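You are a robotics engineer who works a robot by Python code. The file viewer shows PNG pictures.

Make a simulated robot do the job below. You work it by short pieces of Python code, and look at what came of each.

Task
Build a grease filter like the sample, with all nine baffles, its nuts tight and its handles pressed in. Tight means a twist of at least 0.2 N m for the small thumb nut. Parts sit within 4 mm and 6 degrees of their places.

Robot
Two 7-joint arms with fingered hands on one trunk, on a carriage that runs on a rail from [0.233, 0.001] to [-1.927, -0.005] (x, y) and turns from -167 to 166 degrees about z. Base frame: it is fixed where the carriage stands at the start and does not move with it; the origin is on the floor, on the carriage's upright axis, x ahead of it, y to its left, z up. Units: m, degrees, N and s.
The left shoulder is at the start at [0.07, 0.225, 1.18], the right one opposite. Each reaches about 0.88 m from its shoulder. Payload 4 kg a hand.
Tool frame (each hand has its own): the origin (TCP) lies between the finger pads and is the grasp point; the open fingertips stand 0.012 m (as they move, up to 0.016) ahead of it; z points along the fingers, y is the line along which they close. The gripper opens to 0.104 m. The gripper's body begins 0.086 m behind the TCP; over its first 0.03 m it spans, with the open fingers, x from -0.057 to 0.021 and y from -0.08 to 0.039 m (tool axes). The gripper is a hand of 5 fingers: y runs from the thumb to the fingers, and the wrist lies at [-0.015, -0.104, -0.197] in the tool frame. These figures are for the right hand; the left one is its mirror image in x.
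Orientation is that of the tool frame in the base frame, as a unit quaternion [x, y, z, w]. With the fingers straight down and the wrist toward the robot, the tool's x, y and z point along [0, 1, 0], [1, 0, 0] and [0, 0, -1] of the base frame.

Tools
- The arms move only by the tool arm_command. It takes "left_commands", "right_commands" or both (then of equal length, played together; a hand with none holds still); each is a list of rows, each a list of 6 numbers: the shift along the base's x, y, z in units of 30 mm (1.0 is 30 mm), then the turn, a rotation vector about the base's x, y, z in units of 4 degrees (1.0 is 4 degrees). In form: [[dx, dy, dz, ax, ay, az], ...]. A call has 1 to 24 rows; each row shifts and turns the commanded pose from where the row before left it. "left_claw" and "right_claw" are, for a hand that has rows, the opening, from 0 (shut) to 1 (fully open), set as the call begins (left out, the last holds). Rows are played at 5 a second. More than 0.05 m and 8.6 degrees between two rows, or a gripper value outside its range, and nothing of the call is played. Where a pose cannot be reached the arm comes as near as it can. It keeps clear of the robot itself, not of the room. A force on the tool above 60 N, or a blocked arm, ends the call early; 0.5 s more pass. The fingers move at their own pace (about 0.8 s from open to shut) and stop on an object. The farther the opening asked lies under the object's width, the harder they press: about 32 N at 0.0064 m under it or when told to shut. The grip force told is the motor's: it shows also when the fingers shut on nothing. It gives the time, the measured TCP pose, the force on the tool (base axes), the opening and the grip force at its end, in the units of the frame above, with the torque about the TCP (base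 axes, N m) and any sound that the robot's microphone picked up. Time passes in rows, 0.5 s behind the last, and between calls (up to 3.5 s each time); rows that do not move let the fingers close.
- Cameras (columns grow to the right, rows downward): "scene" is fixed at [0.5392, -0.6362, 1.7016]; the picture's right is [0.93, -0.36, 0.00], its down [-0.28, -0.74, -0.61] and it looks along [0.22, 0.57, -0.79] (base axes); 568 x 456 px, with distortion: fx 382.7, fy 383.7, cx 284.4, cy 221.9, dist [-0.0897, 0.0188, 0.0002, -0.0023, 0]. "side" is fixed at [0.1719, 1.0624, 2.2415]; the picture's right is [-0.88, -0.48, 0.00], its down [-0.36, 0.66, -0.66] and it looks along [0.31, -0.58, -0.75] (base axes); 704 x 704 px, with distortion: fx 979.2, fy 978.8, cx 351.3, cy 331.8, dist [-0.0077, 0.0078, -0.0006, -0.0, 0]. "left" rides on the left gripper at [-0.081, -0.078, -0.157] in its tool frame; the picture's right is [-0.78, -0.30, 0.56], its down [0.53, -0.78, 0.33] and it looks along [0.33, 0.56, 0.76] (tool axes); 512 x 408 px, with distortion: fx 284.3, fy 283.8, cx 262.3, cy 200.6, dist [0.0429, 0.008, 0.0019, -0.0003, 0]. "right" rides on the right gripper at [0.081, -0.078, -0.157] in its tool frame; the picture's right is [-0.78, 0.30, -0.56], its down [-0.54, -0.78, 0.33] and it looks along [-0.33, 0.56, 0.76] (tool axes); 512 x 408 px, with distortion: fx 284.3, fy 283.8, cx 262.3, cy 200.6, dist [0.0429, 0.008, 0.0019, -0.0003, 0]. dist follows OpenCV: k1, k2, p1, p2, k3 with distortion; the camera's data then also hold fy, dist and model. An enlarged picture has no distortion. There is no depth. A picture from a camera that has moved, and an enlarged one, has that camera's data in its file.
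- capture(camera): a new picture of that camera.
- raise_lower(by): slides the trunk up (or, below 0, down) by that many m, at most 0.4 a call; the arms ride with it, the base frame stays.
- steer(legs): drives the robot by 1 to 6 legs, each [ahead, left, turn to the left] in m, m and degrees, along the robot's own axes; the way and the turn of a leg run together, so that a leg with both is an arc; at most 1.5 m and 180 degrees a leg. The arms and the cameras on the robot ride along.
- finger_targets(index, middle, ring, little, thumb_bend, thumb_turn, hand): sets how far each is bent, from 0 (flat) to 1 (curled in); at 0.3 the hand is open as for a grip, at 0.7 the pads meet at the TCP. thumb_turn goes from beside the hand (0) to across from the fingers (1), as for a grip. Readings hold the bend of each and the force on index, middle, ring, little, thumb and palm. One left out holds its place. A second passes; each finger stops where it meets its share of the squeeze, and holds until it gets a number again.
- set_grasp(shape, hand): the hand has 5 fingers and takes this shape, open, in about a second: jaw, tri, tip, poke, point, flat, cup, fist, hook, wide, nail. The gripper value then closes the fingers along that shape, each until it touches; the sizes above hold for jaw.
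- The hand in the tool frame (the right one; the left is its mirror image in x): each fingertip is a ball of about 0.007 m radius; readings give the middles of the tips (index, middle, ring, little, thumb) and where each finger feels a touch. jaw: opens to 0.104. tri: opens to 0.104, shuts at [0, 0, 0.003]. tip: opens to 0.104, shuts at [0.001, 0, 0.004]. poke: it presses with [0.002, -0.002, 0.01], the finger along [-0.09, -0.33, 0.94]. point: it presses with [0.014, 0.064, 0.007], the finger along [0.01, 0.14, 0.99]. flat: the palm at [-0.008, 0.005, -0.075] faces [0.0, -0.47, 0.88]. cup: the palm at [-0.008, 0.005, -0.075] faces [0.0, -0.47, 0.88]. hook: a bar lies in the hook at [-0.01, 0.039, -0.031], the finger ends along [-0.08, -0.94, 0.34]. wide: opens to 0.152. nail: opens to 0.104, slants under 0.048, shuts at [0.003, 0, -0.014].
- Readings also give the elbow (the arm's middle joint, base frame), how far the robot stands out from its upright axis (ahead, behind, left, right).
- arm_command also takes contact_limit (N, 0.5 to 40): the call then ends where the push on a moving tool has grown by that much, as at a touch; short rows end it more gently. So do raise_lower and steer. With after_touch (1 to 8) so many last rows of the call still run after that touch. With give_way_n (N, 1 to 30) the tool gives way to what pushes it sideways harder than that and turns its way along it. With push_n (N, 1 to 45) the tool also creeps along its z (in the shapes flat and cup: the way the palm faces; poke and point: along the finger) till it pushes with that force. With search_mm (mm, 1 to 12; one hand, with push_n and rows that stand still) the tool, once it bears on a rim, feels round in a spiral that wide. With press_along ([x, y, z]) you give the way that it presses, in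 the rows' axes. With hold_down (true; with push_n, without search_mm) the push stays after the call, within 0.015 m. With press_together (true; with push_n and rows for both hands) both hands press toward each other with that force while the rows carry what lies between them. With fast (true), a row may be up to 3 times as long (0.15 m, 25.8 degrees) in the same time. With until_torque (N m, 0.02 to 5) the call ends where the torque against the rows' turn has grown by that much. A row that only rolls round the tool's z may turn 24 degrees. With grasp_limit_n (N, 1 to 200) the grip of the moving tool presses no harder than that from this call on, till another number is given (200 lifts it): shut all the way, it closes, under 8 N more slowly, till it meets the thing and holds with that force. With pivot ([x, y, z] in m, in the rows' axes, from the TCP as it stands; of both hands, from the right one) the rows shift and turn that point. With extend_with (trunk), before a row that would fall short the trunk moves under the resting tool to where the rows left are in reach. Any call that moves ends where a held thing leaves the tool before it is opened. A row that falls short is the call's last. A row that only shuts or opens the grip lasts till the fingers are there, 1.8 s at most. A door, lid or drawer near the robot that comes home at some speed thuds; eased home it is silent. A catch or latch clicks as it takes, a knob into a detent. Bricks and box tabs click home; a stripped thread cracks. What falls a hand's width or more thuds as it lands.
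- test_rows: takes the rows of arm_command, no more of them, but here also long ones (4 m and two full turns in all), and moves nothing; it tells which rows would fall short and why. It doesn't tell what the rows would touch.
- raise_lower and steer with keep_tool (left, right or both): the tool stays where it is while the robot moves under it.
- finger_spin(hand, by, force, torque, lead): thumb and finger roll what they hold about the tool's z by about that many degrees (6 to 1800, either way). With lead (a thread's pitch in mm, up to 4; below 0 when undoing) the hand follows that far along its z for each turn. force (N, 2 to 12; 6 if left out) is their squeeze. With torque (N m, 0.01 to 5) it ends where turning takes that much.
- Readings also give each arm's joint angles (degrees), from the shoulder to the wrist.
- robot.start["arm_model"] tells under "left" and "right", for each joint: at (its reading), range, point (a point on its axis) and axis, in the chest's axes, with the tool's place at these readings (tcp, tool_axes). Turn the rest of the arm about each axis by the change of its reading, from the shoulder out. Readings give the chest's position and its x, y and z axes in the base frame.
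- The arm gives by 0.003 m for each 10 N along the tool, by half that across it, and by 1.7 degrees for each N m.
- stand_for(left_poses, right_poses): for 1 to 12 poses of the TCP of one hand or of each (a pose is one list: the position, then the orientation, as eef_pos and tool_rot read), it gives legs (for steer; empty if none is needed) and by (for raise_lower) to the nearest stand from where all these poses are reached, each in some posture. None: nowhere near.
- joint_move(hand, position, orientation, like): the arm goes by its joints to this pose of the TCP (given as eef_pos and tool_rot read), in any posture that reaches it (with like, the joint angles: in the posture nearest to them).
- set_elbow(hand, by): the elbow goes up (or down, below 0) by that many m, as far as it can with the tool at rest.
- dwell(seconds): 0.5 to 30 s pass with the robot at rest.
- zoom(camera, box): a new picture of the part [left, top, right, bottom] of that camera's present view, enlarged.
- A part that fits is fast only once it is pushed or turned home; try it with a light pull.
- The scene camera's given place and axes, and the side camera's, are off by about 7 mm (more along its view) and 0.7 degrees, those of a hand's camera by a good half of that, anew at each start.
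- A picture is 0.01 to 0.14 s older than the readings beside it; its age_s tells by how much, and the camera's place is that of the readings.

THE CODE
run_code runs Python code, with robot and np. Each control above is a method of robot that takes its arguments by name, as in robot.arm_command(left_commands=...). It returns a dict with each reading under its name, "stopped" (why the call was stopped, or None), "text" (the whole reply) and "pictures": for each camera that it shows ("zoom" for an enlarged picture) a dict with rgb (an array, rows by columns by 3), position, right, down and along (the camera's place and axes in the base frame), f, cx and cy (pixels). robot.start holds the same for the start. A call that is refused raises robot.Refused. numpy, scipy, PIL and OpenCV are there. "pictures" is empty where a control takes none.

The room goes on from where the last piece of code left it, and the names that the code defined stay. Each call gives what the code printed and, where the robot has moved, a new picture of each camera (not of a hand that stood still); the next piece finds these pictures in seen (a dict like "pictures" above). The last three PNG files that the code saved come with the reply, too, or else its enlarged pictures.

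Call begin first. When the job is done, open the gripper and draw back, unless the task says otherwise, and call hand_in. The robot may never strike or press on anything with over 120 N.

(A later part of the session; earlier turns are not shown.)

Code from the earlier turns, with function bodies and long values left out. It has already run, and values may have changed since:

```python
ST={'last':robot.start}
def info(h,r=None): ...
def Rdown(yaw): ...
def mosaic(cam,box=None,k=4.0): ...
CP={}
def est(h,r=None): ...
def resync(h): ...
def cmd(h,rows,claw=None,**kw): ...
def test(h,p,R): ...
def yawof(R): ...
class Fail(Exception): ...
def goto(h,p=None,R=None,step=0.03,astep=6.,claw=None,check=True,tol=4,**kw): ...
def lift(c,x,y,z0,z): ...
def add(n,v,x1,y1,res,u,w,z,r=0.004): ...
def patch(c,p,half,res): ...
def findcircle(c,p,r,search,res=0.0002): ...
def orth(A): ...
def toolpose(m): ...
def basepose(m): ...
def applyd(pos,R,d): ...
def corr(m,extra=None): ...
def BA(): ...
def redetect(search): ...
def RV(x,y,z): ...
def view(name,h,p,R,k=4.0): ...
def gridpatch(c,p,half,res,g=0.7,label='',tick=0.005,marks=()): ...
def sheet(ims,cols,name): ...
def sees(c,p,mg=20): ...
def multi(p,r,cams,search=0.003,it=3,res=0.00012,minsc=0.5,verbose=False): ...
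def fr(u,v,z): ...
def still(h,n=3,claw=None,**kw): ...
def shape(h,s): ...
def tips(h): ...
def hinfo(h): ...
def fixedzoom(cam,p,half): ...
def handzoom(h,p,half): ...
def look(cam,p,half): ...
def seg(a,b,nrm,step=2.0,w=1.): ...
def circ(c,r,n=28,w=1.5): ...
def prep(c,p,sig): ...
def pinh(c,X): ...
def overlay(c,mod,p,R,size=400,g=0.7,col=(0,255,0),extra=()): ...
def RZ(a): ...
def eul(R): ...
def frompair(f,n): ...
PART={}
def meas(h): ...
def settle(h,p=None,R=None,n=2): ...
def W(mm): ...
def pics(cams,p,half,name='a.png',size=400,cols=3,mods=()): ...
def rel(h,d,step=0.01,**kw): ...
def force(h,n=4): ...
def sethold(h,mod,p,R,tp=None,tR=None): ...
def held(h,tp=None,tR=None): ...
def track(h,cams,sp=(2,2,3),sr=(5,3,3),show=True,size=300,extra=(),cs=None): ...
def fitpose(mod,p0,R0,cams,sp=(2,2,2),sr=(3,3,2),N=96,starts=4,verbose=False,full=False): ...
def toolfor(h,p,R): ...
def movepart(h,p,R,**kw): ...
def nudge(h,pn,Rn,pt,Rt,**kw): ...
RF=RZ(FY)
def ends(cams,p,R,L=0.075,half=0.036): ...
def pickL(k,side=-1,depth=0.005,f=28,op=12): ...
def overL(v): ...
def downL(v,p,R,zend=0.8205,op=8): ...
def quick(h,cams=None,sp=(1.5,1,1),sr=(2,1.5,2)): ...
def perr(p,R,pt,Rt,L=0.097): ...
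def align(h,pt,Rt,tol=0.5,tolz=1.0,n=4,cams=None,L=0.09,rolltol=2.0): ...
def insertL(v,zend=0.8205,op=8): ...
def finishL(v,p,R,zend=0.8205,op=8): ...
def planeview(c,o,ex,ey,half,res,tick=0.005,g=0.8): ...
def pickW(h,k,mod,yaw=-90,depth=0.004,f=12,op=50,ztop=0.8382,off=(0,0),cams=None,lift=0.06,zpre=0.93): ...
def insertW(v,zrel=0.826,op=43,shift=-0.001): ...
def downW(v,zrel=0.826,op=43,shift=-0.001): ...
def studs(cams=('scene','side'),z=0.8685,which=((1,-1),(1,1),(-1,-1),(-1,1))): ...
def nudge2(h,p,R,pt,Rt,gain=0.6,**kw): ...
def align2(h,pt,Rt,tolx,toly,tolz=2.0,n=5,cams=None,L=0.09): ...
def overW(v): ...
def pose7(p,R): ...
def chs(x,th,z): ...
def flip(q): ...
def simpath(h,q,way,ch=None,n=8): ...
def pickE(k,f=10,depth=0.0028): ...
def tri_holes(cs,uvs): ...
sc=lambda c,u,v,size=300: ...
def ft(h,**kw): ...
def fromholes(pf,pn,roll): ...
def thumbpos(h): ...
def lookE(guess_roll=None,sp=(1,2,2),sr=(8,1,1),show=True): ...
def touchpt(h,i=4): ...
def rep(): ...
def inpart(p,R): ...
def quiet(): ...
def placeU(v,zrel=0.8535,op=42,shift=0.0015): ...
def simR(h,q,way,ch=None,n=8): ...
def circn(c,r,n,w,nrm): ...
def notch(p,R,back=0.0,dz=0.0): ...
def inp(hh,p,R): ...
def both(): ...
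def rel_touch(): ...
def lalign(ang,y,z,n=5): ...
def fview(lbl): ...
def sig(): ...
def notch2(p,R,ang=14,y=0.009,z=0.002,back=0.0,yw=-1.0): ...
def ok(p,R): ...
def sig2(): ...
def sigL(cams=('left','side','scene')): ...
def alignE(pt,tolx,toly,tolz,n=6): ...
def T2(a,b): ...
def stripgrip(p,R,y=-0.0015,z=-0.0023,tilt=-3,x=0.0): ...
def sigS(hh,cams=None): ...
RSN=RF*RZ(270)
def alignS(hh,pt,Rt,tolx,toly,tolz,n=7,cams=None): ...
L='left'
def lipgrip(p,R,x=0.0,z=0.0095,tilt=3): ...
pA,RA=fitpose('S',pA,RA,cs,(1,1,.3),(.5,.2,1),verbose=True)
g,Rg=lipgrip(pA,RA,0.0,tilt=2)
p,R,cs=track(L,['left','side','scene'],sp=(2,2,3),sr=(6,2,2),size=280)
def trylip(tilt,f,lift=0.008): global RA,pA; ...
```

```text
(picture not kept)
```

```python
for i in range(4):
    still(L,7); p,R=sigS(L)
rel_touch(); info(L); quiet()
```

```text
1070.9 [0.9574 0.1764 0.8315] [ 2.52 -0.97 93.41] [[-7.4, -17.0, 6.2], [8.2, -18.0, 5.9], [0.6, -4.3, 8.2]] ang [ 8.6  0.3 -2.7] ff [3.5, 4.9, 0.1, 0.1, 8.9, 0.0] [1.3 0.3 1.2 1.  1.1]
1072.4 [0.9574 0.1764 0.8315] [ 2.63 -0.96 93.41] [[-7.4, -17.0, 6.3], [8.2, -18.0, 5.9], [0.6, -4.3, 8.3]] ang [ 8.5  0.3 -2.7] ff [3.5, 4.9, 0.0, 0.1, 8.9, 0.0] [1.3 0.3 1.2 1.  1.1]
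1073.9 [0.9574 0.1764 0.8315] [ 2.6  -0.96 93.41] [[-7.4, -17.0, 6.3], [8.2, -18.0, 5.9], [0.6, -4.3, 8.3]] ang [ 8.5  0.3 -2.7] ff [3.5, 5.1, 0.0, 0.1, 8.8, 0.0] [1.3 0.3 1.2 1.  1.1]
1075.4 [0.9572 0.1765 0.8317] [ 2.67 -0.88 93.61] [[-7.1, -16.7, 6.0], [8.2, -16.9, 6.5], [0.5, -4.5, 8.0]] ang [ 8.4  0.2 -2.8] ff [3.3, 4.9, 0.0, 0.1, 8.5, 0.0] [1.3 0.3 1.2 1.  1.1]
touch-tip [[-1.2, -5.1, 0.2], [0.4, -4.9, 0.6], [0.4, 4.4, -0.5]] bend [0.7, 0.7, 1.0, 1.0, 0.7, 1.0] ff [3.3, 4.9, 0.0, 0.1, 8.5, 0.0]
left t 1075.4 pos [0.969  0.178  0.8411] F [0.5, -0.5, -0.7] T [0.04, 0.0, 0.02] w 0.0004 gf 9.6 J [86.5, 8.1, -105.2, 35.9, -91.6, 54.7, -152.3] stop None
at 1075 s; pictures: scene, side, a.png
```

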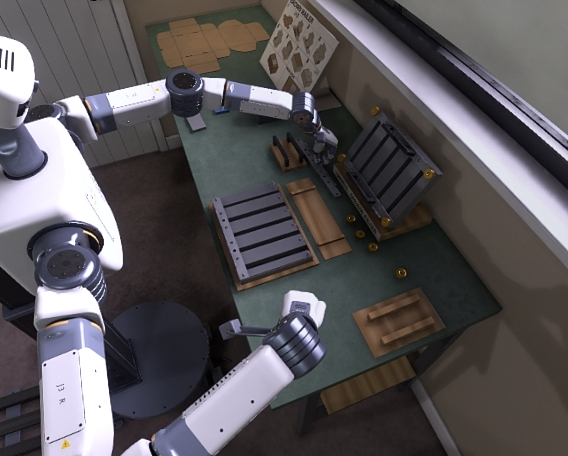

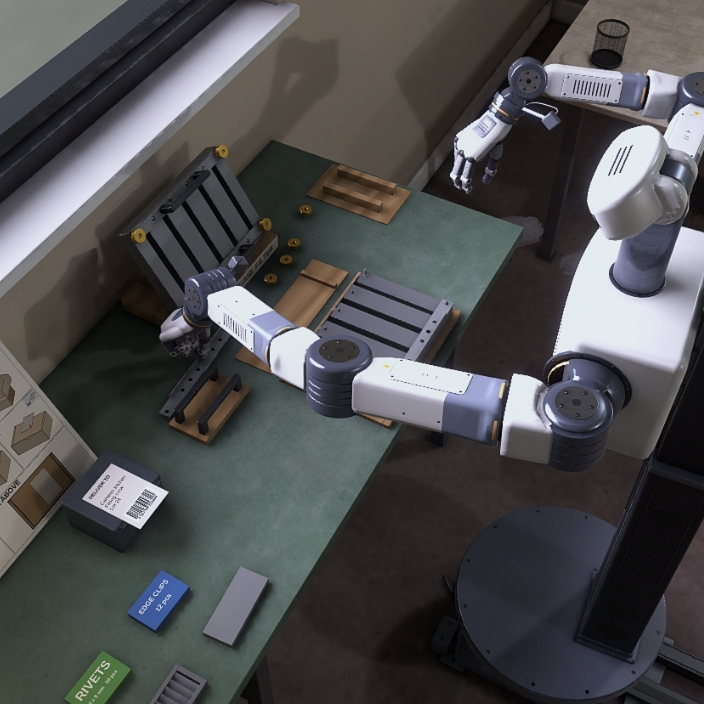

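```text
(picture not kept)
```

```python
RS=RZ(90)
movepart(L,[0.957,0.177,0.862],RS,step=0.005,astep=1); movepart(L,[0.945,0.177,0.889],RS,step=0.006); still(L,2); p,R=sigS(L)
e=perr(p,R,np.array([0.945,0.177,0.889]),RS,0.14); print(e.round(1)); assert e[:,2].min()>-7
movepart(L,[0.905,0.16,0.889],RS,step=0.008); movepart(L,[0.876,0.03,0.887],RS,step=0.012); movepart(L,[0.874,-0.008,0.86],RS,step=0.008); still(L,2); p,R=sigS(L)
movepart(L,[0.874,-0.008,0.845],RS,step=0.005,astep=1.5); still(L,2); p,R=sigS(L)
r=movepart(L,[0.874,-0.008,0.8355],RS,step=0.0015,contact_limit=1.5); still(L,1); p,R=sigS(L); info(L)
still(L,4,W(12)); rel(L,[0,0,0.03],0.008)
p=np.array([p[0],p[1],0.837]); R=RZ(eul(R)[2]); cs=ends(['left','side','scene'],p,R,0.115); p,R=fitpose('S',p,R,cs,(1.5,1.5,1),(1,.3,1),verbose=True); PART['SA']=(p,R); print(p,eul(R))
sheet([overlay(c,'S',p,R,280) for c in cs],3,'a.png')
```

```text
1079.1 [0.9449 0.177  0.8878] [-0.2  -0.02 90.23] [[-6.8, -16.7, 5.9], [8.5, -17.0, 6.3], [0.9, -4.6, 7.8]] ang [ 8.3  0.4 -3. ] ff [3.4, 5.0, 0.1, 0.0, 8.5, 0.0] [1.1 0.2 1.2 1.  0.9]
[[ 0.5 -0.  -1.2]
 [-0.7 -0.  -1.1]]
1085.8 [ 0.8738 -0.0074  0.8589] [ 0.39  0.34 90.47] [[-6.7, -17.3, 7.4], [9.1, -17.3, 8.7], [1.0, -5.1, 9.2]] ang [ 7.8  0.4 -3.3] ff [3.3, 4.8, 0.0, 0.1, 8.3, 0.0] [0.5 0.1 1.  1.  0.8]
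1087.2 [ 0.8745 -0.0072  0.8453] [-0.4   0.05 90.51] [[-7.1, -16.9, 6.2], [8.7, -17.0, 7.5], [0.6, -4.7, 8.0]] ang [ 7.8  0.5 -3.4] ff [3.2, 4.6, 0.0, 0.1, 8.3, 0.1] [1.  0.1 1.1 1.1 0.8]
STOPPED stopped in row 8 (left hand): the force on the tool changed by as much as was asked; the commanded pose now lies on the row's line, as far along as the tool got
1089.6 [ 0.8748 -0.0072  0.8374] [-0.46  0.2  90.5 ] [[-7.5, -17.0, 5.7], [8.4, -17.1, 7.1], [0.3, -4.9, 7.6]] ang [ 8.   0.3 -3.3] ff [3.3, 4.8, 0.0, 0.0, 9.0, 0.0] [1.1 0.1 1.2 1.3 0.8]
left t 1089.6 pos [ 0.8867 -0.0071  0.8472] F [0.9, -0.1, 0.3] T [0.0, 0.01, 0.0] w 0.0004 gf 10.4 J [91.1, 1.5, -109.4, 62.0, -106.4, 56.5, -117.4] stop None
  fit d [ 0.15  0.37  0.31 -0.53  0.13 -0.09] sc [1783, 1782, 1783, 1782] q [('le', 1.32), ('si', 0.09), ('si', 1.19), ('sc', 1.15), ('sc', 1.03)]
[ 0.8744 -0.0071  0.8373] [-0.53  0.13 90.41]
at 1093 s; pictures: scene, left, side, a.png
```

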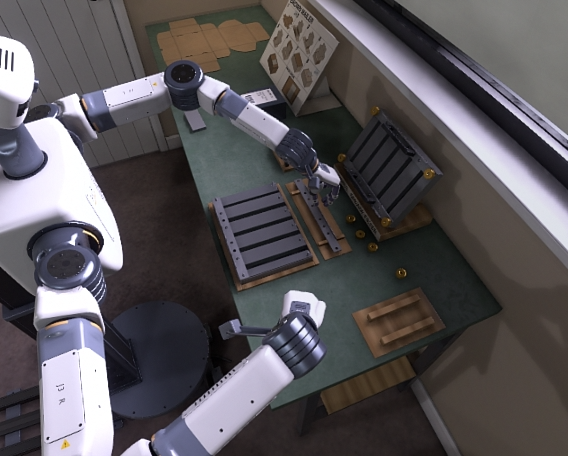

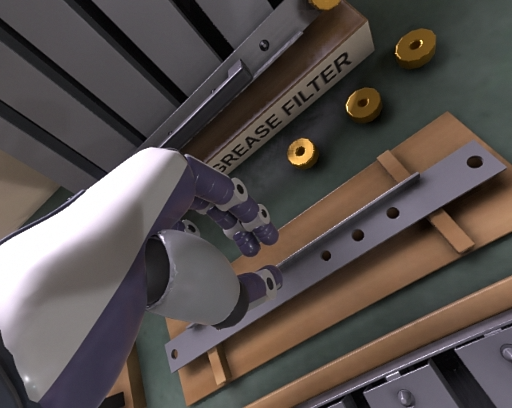

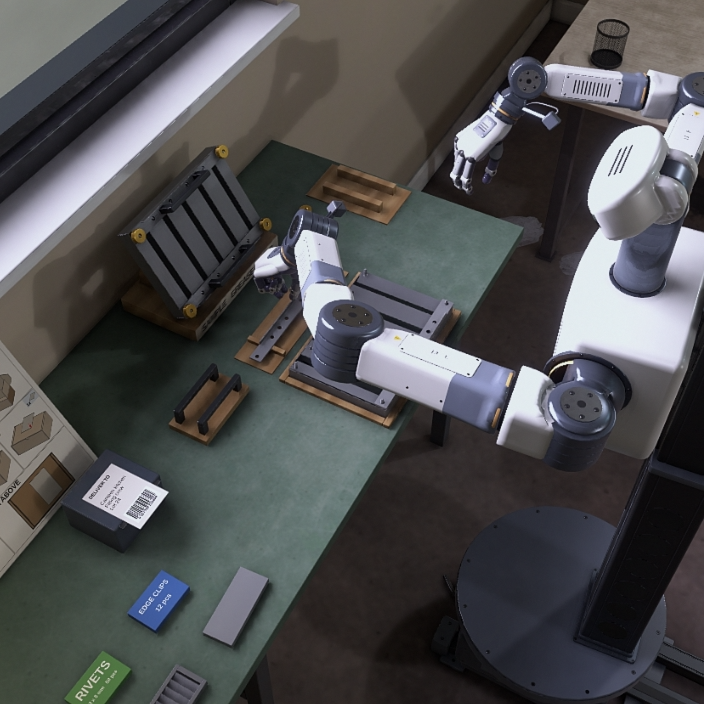

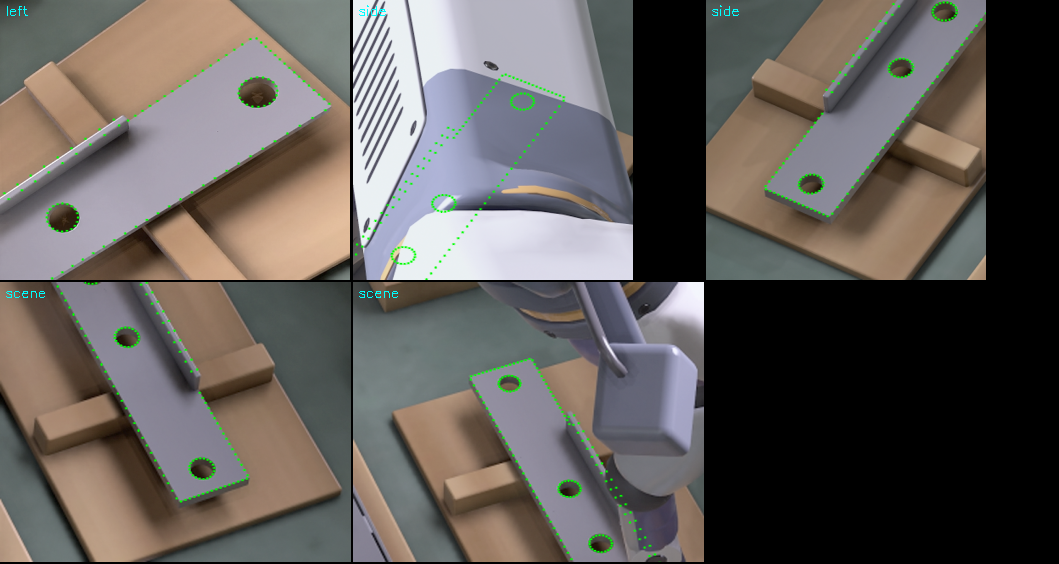

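```python
pA,RA=PART['SA']; RA=RZ(eul(RA)[2]); g,Rg=stripgrip(pA,RA,y=0.0)
goto(L,g+[0,0,0.035],Rg,step=0.008,astep=3,claw=W(33)); goto(L,g+[0,0,0.022],Rg,step=0.008); print(settle(L,n=2))
r=goto(L,g+[0,0,0.005],Rg,step=0.004,contact_limit=2); still(L,2); inp(L,pA,RA)
tp,tR=meas(L); r=rel(L,(g-tp)*[0.7,0.7,1],0.002,contact_limit=2); still(L,2); inp(L,pA,RA)
sethold(L,'S',pA,RA)
still(L,6,0.0,grasp_limit_n=12); inp(L,pA,RA); info(L)
rel(L,[0,0,0.012],0.003); still(L,3); p,R=sigS(L); still(L,6); p,R=sigS(L); quiet()
```

```text
(array([-0.0496,  0.1839,  0.8973]), array([-0.1357, -0.1303, -0.0359]))
left tips in part [[-8.8, -23.3, 1.8], [9.3, -24.3, 2.6], [1.2, 25.7, -0.2]] touch [None, None, None] ff [0.0, 0.0, 0.0, 0.0, 0.0, 0.1]
left tips in part [[-10.0, -23.5, -1.2], [8.1, -24.4, -0.4], [-0.0, 25.5, -3.1]] touch [None, None, None] ff [0.0, 0.1, 0.0, 0.0, 0.0, 0.0]
left tips in part [[-9.1, -16.5, -1.7], [8.5, -17.9, 0.0], [0.1, 16.9, -1.4]] touch [[-9.2, -12.7, -1.7], [7.4, -11.9, -0.6], [-0.1, 11.7, -2.6]] ff [6.2, 5.2, 0.1, 0.0, 11.4, 0.0]
left t 1102.2 pos [ 0.8747 -0.008   0.839 ] F [0.2, 0.3, 0.4] T [-0.02, -0.01, 0.04] w 0.0208 gf 11.8 J [92.6, 3.6, -114.5, 74.9, -124.7, 56.1, -94.1] stop None
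1104.2 [ 0.8742 -0.0063  0.8492] [-0.08 -0.99 89.46] [[-9.0, -16.0, -1.9], [8.6, -17.2, -0.4], [-0.5, 17.5, -1.7]] ang [-3.   1.1  0.9] ff [6.2, 5.1, 0.0, 0.0, 11.3, 0.0] [0.6 0.2 1.  1.  0.1]
1105.6 [ 0.8742 -0.0064  0.8499] [-0.43 -0.94 89.44] [[-8.9, -16.2, -1.6], [8.8, -17.3, -0.1], [-0.3, 17.3, -1.2]] ang [-2.7  1.   1. ] ff [6.3, 4.9, 0.0, 0.0, 11.2, 0.0] [1.  0.2 1.  1.  0.1]
at 1106 s; pictures: scene, left, side, a.png
```

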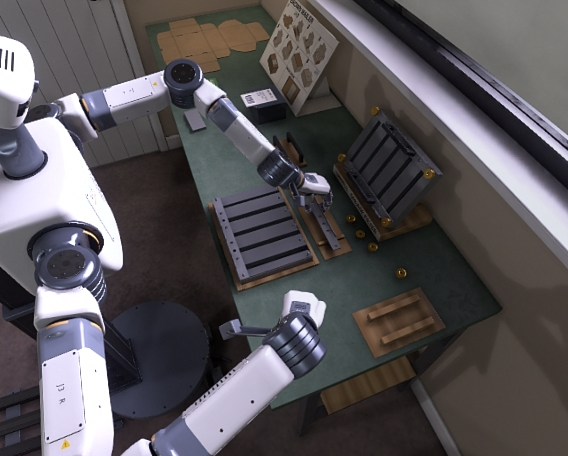

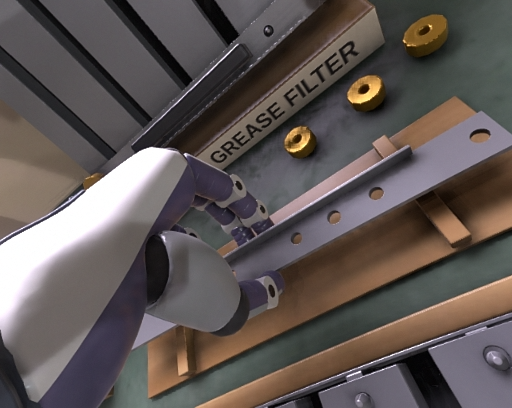

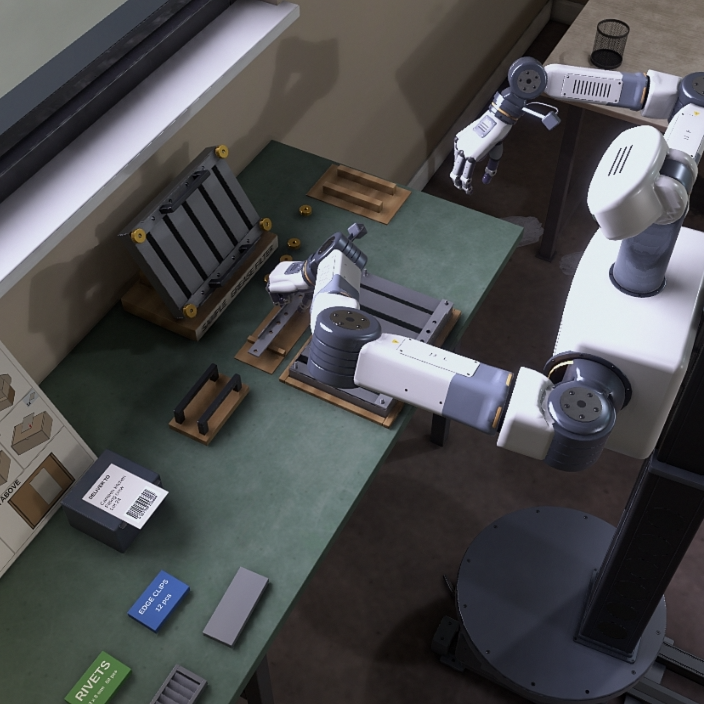

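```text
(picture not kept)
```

```python
RSF=RF*RZ(90)
movepart(L,[0.87,-0.008,0.886],RSF,step=0.008,astep=1.5); movepart(L,fr(0.088,0,0.886),RSF,step=0.012); movepart(L,fr(0.088,0,0.879),RSF,step=0.005); still(L,3); info(L)
p,R,cs=track(L,['left','side','scene','right'],sp=(1.5,1.5,2),sr=(3,1.5,1.5),size=260); inp(L,p,R); print(perr(p,R,fr(0.088,0,0.879),RSF,0.135).round(1))
```

```text
left t 1110.4 pos [ 0.7893 -0.0075  0.8808] F [0.0, -0.9, -0.8] T [0.02, -0.01, -0.02] w 0.0178 gf 11.9 J [99.0, 9.6, -112.6, 97.4, -126.5, 66.4, -81.8] stop None
  fit d [ 0.02 -0.37 -1.95 -0.75  1.43 -2.05] sc [1494, 1493, 1493, 1494] q [('le', 1.25), ('si', 0.17), ('si', 0.72), ('sc', 0.67), ('sc', 0.08), ('ri', 1.27)]
  part at [ 0.7897 -0.0077  0.8775] [-0.78  1.52 87.83]
left tips in part [[-9.7, -16.5, 0.5], [9.4, -15.6, -0.2], [0.0, 18.0, -0.4]] touch [[-9.8, -11.0, 0.2], [9.8, -10.8, -0.1], [0.2, 12.9, 0.4]] ff [5.4, 5.2, 0.1, 0.0, 10.5, 0.0]
[[-5.   0.2  2.1]
 [ 6.  -0.1 -5. ]]
at 1110 s; pictures: scene, left, side, a.png
```

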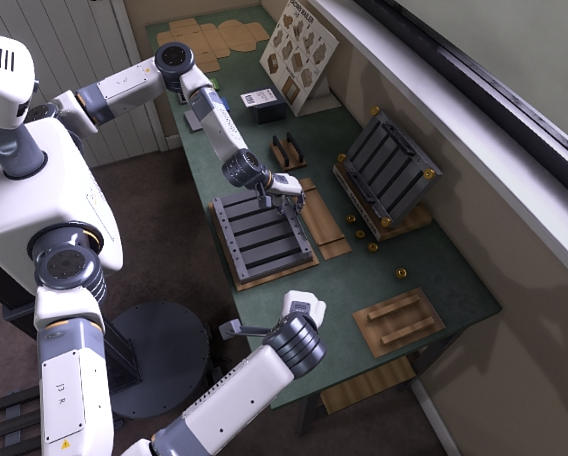

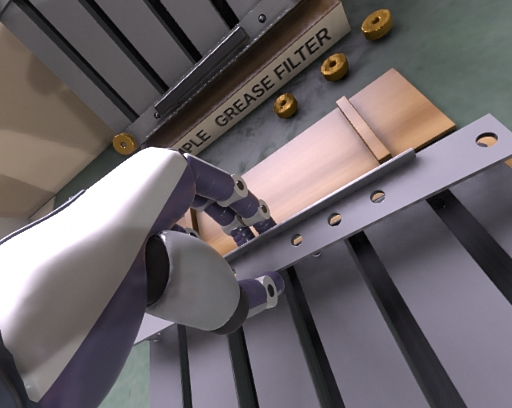

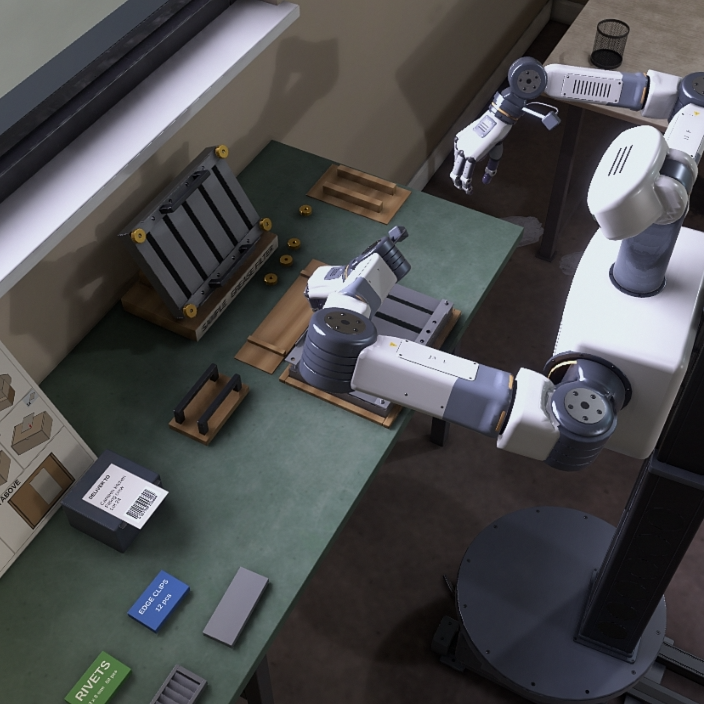

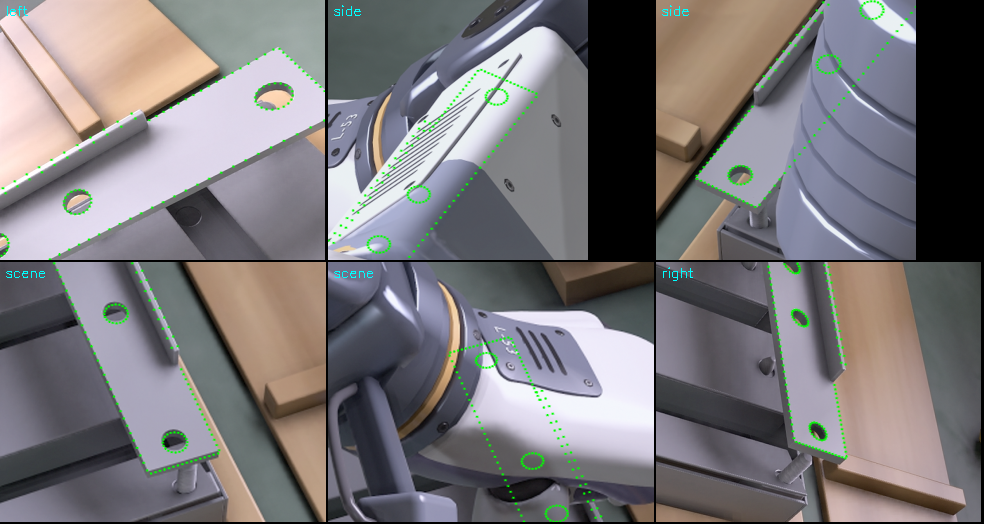

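```python
cams=['left','side','scene','right']
p,R=alignS(L,fr(0.088,0,0.877),RSF,0.75,0.7,1.5,cams=cams); inp(L,p,R)
r=nudge2(L,p,R,fr(0.088,0,0.8675),RSF,step=0.002,contact_limit=2); still(L,2); info(L)
p,R,cs=track(L,cams,sp=(1,1,1.5),sr=(2,1.5,1),size=260); print(perr(p,R,fr(0.088,0,0.8675),RSF,0.135).round(1)); inp(L,p,R)
```

```text
align z0.8770 [[-5.0, 0.2, 4.1], [5.9, -0.1, -3.1]] roll -0.7 [1.2 0.2 0.7 0.6 0.1 1.3]
  align z0.8770 [[7.4, 0.5, -1.2], [-7.8, 0.0, 0.3]] roll 0.2 [1.  0.2 0.6 0.5 0.1 1.2]
  align z0.8770 [[-3.5, -0.5, 1.5], [2.2, -0.6, -0.8]] roll 0.8 [0.8 0.2 0.7 0.5 0.1 1.3]
  align z0.8770 [[0.1, -0.1, -0.7], [0.7, -0.1, -1.2]] roll -1.8 [1.  0.2 0.7 0.5 0.1 1.2]
left tips in part [[-9.6, -17.4, -0.6], [8.3, -16.7, -0.3], [-1.0, 16.8, -1.0]] touch [[-8.9, -12.1, -2.1], [9.2, -12.1, -0.7], [-0.5, 12.5, 0.0]] ff [6.0, 5.2, 0.0, 0.1, 11.2, 0.0]
STOPPED stopped in row 5 (left hand): the force on the tool changed by as much as was asked; the commanded pose now lies on the row's line, as far along as the tool got
left t 1116.5 pos [ 0.7892 -0.0071  0.875 ] F [0.1, -0.7, 0.5] T [0.0, -0.01, -0.03] w 0.0183 gf 11.8 J [98.8, 8.1, -113.3, 96.2, -126.2, 67.8, -82.2] stop None
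  fit d [ 0.66  0.02 -0.92  0.31 -0.24  1.46] sc [1372, 1372, 1369, 1372] q [('le', 0.29), ('si', 0.25), ('si', 0.71), ('sc', 0.83), ('sc', 0.15), ('ri', 1.35)]
  part at [ 0.7894 -0.0073  0.8716] [-0.88 -0.36 91.5 ]
[[ 3.3  0.4  3.3]
 [-3.   0.4  5. ]]
left tips in part [[-9.2, -17.2, 0.0], [9.1, -16.9, 0.7], [-1.4, 17.1, 0.5]] touch [[-9.5, -12.1, 0.1], [8.9, -11.9, -0.3], [-2.5, 11.1, 0.4]] ff [6.4, 5.0, 0.0, 0.0, 11.4, 0.1]
at 1116 s; pictures: scene, left, side, a.png
```

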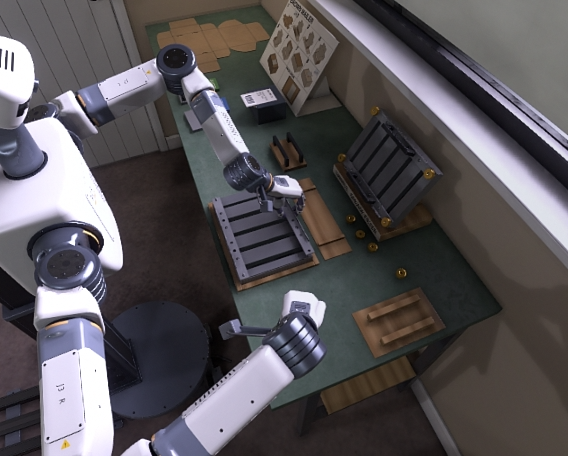

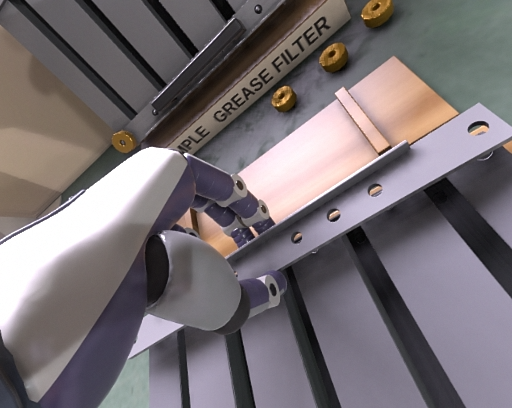

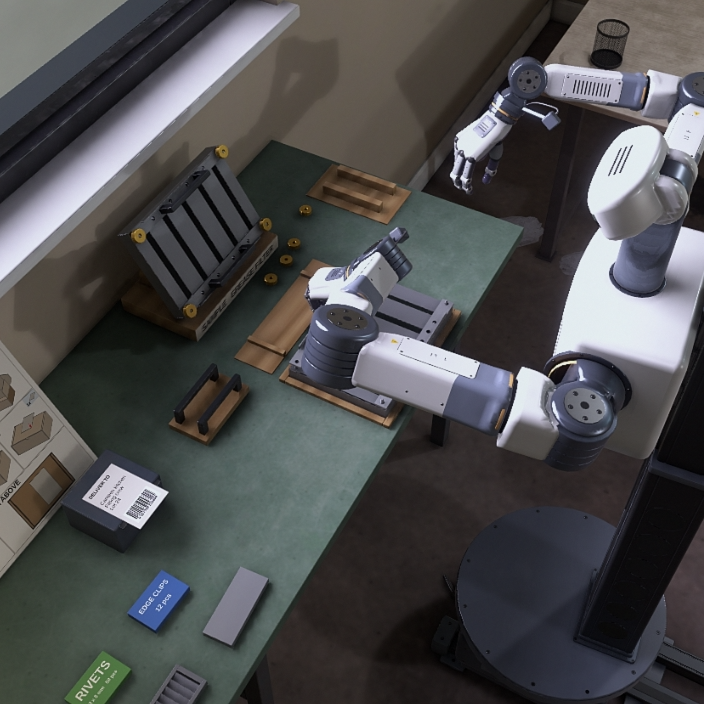

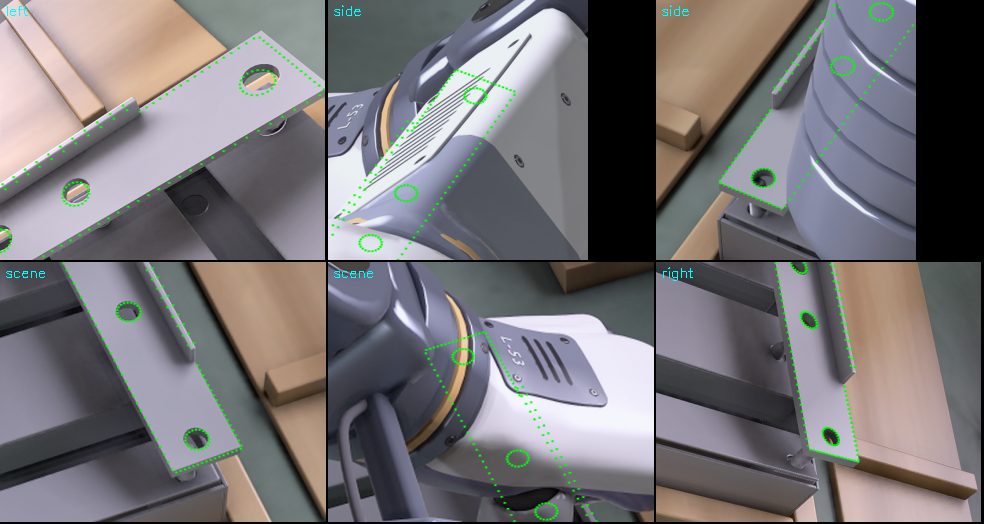

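```python
for i in range(6):
    p,R,q=quick(L,cams); e=perr(p,R,fr(0.088,0,0.8725),RSF,0.135); print(e.round(1).tolist(),q.round(1),ST['last']['left_wrist_force'])
    if np.abs(e[:,:2]).max()<1.2: break
    dy=-0.6*(eul(R)[2]-eul(RSF)[2]); dxy=-0.7*e[:,:2].mean(0)/1000
    goto(L,CP[L][0]+[dxy[0],dxy[1],0],RZ(dy)*CP[L][1],step=0.002,astep=0.5,check=False); still(L,1)
r=rel(L,[0,0,-0.005],0.0025,contact_limit=2); still(L,2); info(L)
p,R,cs=track(L,cams,sp=(1,1,1.5),sr=(2,1.5,1),size=260); print(perr(p,R,fr(0.088,0,0.8675),RSF,0.135).round(1)); inp(L,p,R)
```

```text
[[3.3, 0.3, -1.7], [-2.9, 0.2, -0.2]] [0.3 0.2 0.7 0.8 0.2 1.4] [0.1, -0.7, 0.5]
[[2.9, -0.3, -1.0], [-2.7, -0.4, -1.0]] [1.2 0.2 0.7 0.7 0.2 1.4] [0.6, -0.4, -0.1]
[[-0.2, 0.2, -2.2], [-1.1, 0.2, -0.9]] [1.2 0.2 0.7 0.5 0.1 1. ] [0.9, -0.1, -0.8]
left t 1120.0 pos [ 0.7892 -0.006   0.8693] F [-0.1, 0.8, -0.9] T [0.02, 0.06, 0.01] w 0.0178 gf 11.9 J [98.3, 8.2, -113.6, 95.9, -126.3, 66.5, -83.6] stop None
  fit d [ 0.57 -0.18  0.76  1.96 -1.39 -0.44] sc [1565, 1562, 1564, 1565] q [('le', 1.43), ('si', 0.23), ('si', 0.63), ('sc', 0.83), ('sc', 0.08), ('ri', 1.15)]
  part at [ 0.7896 -0.0066  0.866 ] [-0.15 -1.67 89.92]
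[[-0.1  1.2 -5.4]
 [ 1.   1.1  2.4]]
left tips in part [[-8.9, -16.7, -0.4], [9.4, -16.4, -0.1], [-0.3, 17.4, -0.4]] touch [[-8.8, -10.6, 0.1], [9.1, -12.6, -1.5], [0.1, 11.2, -0.4]] ff [5.3, 5.9, 0.0, 0.0, 11.1, 0.0]
at 1120 s; pictures: scene, left, side, a.png
```

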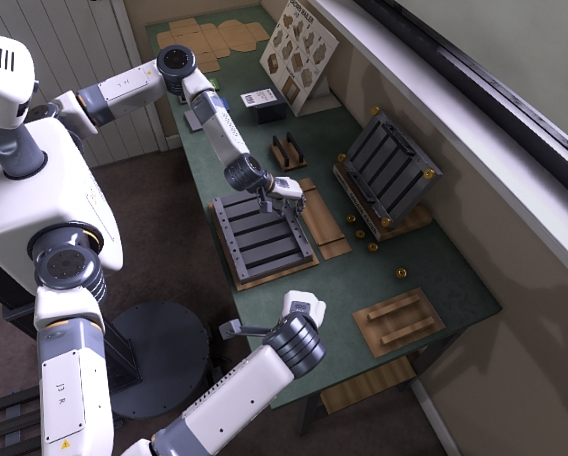

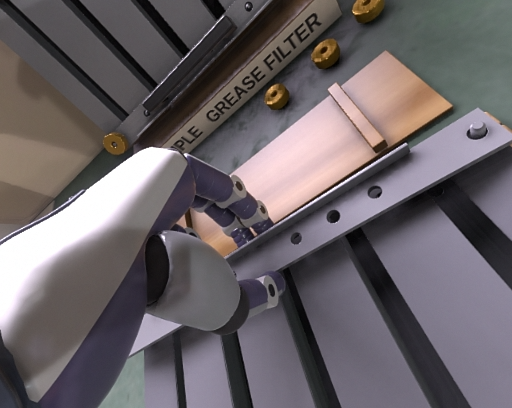

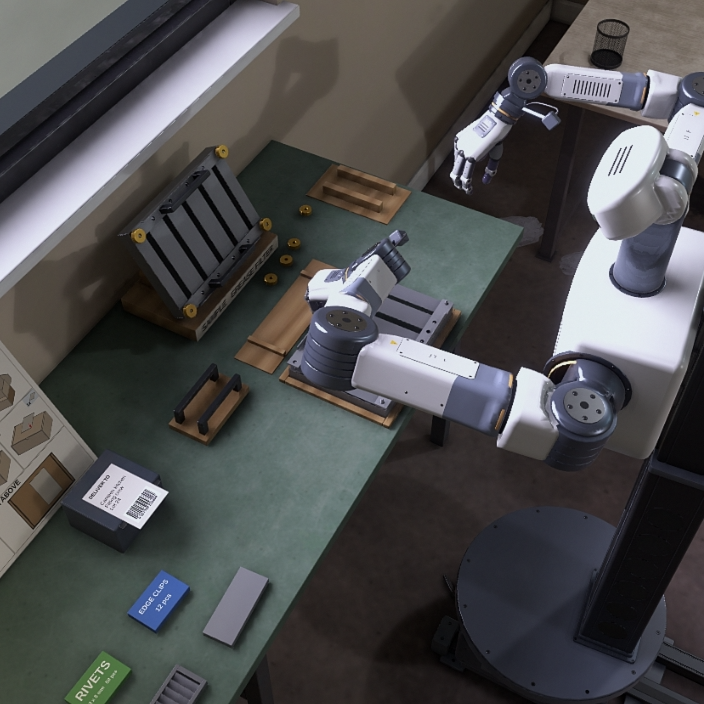

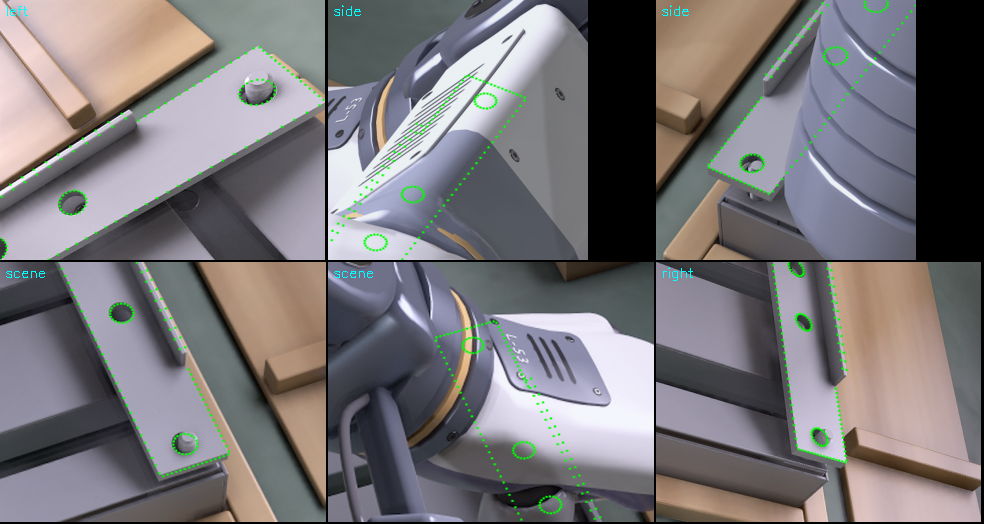

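```python
rel(L,[-0.0007,-0.0012,0],0.001,check=False); still(L,2)
p,R,q=quick(L,cams); print(perr(p,R,fr(0.088,0,0.8675),RSF,0.135).round(1).tolist())
r=rel(L,[0,0,-0.0055],0.0015,contact_limit=2); still(L,2); info(L)
p,R,cs=track(L,cams,sp=(1,1,1.5),sr=(2,1.5,1),size=260); print(perr(p,R,fr(0.088,0,0.8555),RSF,0.135).round(1)); inp(L,p,R)
```

```text
[[-0.5, -0.2, -4.7], [-0.5, -0.3, 0.7]]
left t 1122.7 pos [ 0.7889 -0.0086  0.8623] F [-1.2, 0.6, -1.2] T [-0.04, 0.05, 0.05] w 0.0178 gf 12.1 J [97.7, 8.0, -113.9, 95.7, -127.0, 66.4, -83.0] stop None
  fit d [-0.06  0.    0.72 -0.59 -0.08  0.02] sc [1516, 1514, 1513, 1515] q [('le', 1.47), ('si', 0.19), ('si', 0.54), ('sc', 0.91), ('sc', 0.06), ('ri', 1.19)]
  part at [ 0.7886 -0.0076  0.8602] [ 0.12 -1.24 90.18]
[[-0.5  0.2  1.8]
 [-0.6  0.1  7.6]]
left tips in part [[-9.2, -16.8, -0.7], [9.1, -16.6, -0.3], [-0.4, 17.3, -0.8]] touch [[-8.5, -12.1, -0.9], [9.2, -11.2, -0.9], [-1.2, 11.6, -0.8]] ff [5.3, 5.8, 0.1, 0.0, 11.1, 0.0]
at 1123 s; pictures: scene, left, side, a.png
```

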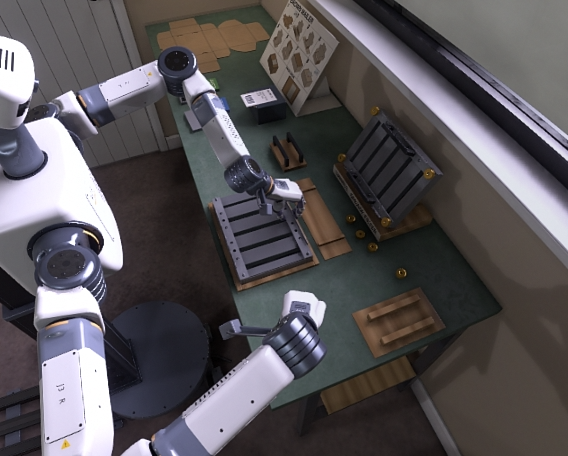

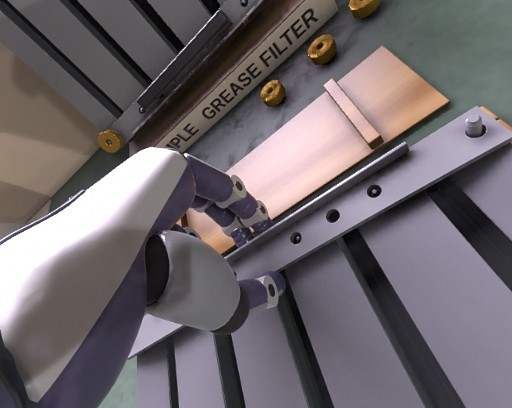

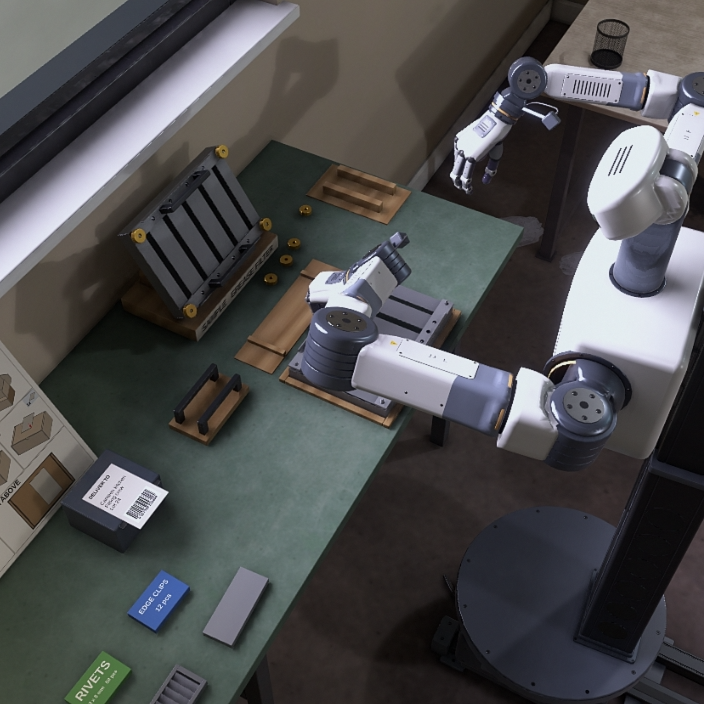

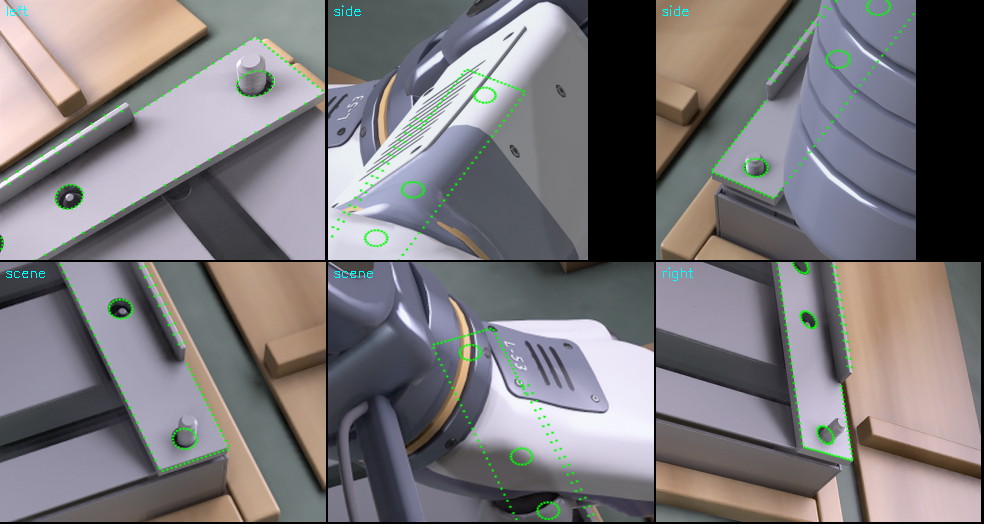

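```python
rel(L,[0,0,-0.0015],0.0015,contact_limit=2); still(L,5,W(31)); hinfo(L)
rel(L,[0,0,0.022],0.004,contact_limit=2); rel(L,[0,0,0.06],0.02)
goto(L,[0.75,0.25,0.98],Rdown(40),step=0.04,astep=6); goto(L,[0.66,0.42,1.0],RV(-30,0,0)*Rdown(70),step=0.04,astep=6)
def survey(show=True):
    ims=[]
    for nm,u,Rs in (('near',-0.088,RSN),('far',0.088,RSF)):
        p0=fr(u,0,0.857); cs=ends(['side','scene'],p0,Rs,0.115); p,R=fitpose('S',p0,Rs,cs,(1,1,1.5),(2,1,.5)); print(nm,perr(p,R,fr(u,0,0.8555),Rs,0.135).round(1).tolist(),eul(R)); PART['S'+nm]=(p,R)
        ims+=[overlay(c,'S',p,R,260) for c in cs]
    for v,yaw,sg in ((0.135,180,1),(-0.135,0,-1)):
        p0=fr(0,v,0.8518); cs=ends(['side','scene'],p0,RF,0.04)
        res=[fitpose('E',p0,RV(sg*a,0,0)*RF*RZ(yaw),cs,(.3,1,1),(5,.5,.5),full=True) for a in (0,10,20)]; p,R,q=max(res,key=lambda a:a[2].sum()); print('E',v,((p-p0)*1000).round(1),eul(R),q.round(1))
    if show: sheet(ims,4,'a.png')
survey()
```

```text
tri w 0.0312 gf 0.1 bend [0.58, 0.58, 0.95, 0.96, 0.58, 1.0] ff [0.1, 0.0, 0.0, 0.1, 0.0, 0.1] tips [[-9.0, 22.9, 4.9], [8.4, 22.9, 3.9], [25.1, -6.7, -56.6], [36.1, -8.5, -62.5], [-0.7, -23.7, 2.8]]
near [[-0.3, -1.1, -0.3], [-0.5, -1.1, -0.2]] [  0.01  -0.03 -89.88]
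far [[-1.0, -0.4, -0.2], [-0.3, -0.4, -0.4]] [-0.85  0.04 90.  ]
E 0.135 [-0.1 -1.   2.1] [ -8.16  -0.27 179.96] [0.7 0.6 0.6 0.5]
E -0.135 [-0.4  0.3  1.3] [-5.76 -0.07  0.28] [0.5 0.6 0.7 0.6]
at 1132 s; pictures: scene, left, side, a.png
```

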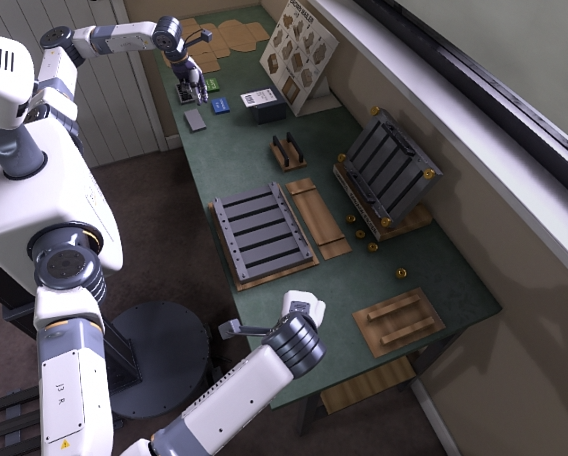

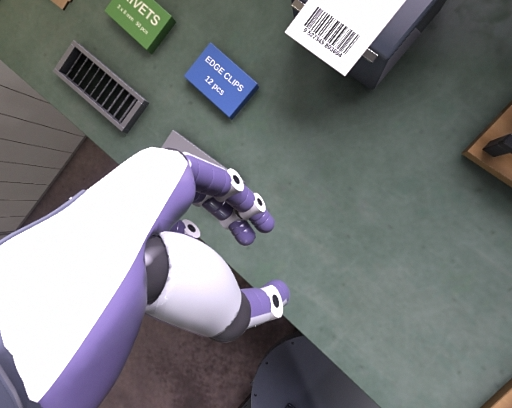

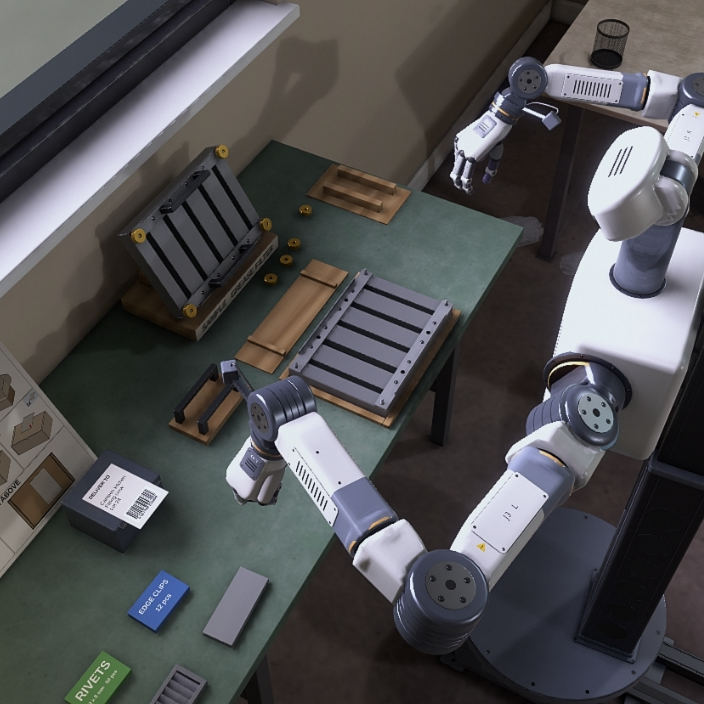

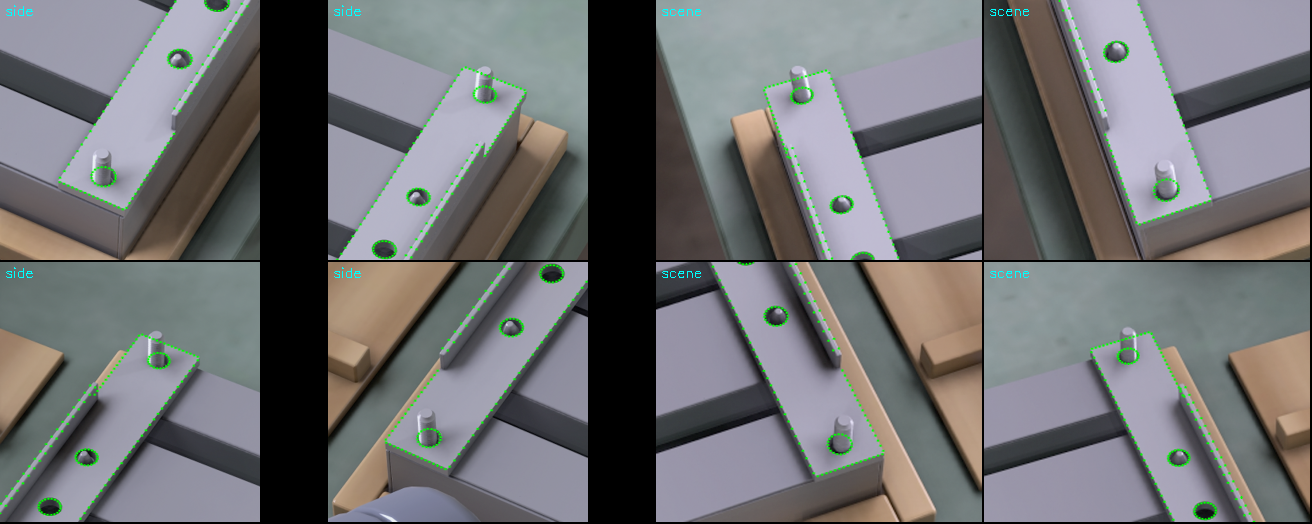

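```python
N0=[(0.962,-0.061),(0.962,-0.122),(0.973,-0.172),(1.004,-0.271)]
ims=[]; NC=[]
for x,y in N0:
    p=np.array([x,y,0.834]); cs={k:look(k,p,0.022) for k in('side','scene','right')}; cs={k:c for k,c in cs.items() if c is not None}; NC.append(cs)
    ims+=[gridpatch(c,p,0.018,0.00012,label=k) for k,c in list(cs.items())[:3]]
sheet(ims,6,'a.png')
```

```text
at 1132 s; pictures: a.png
```

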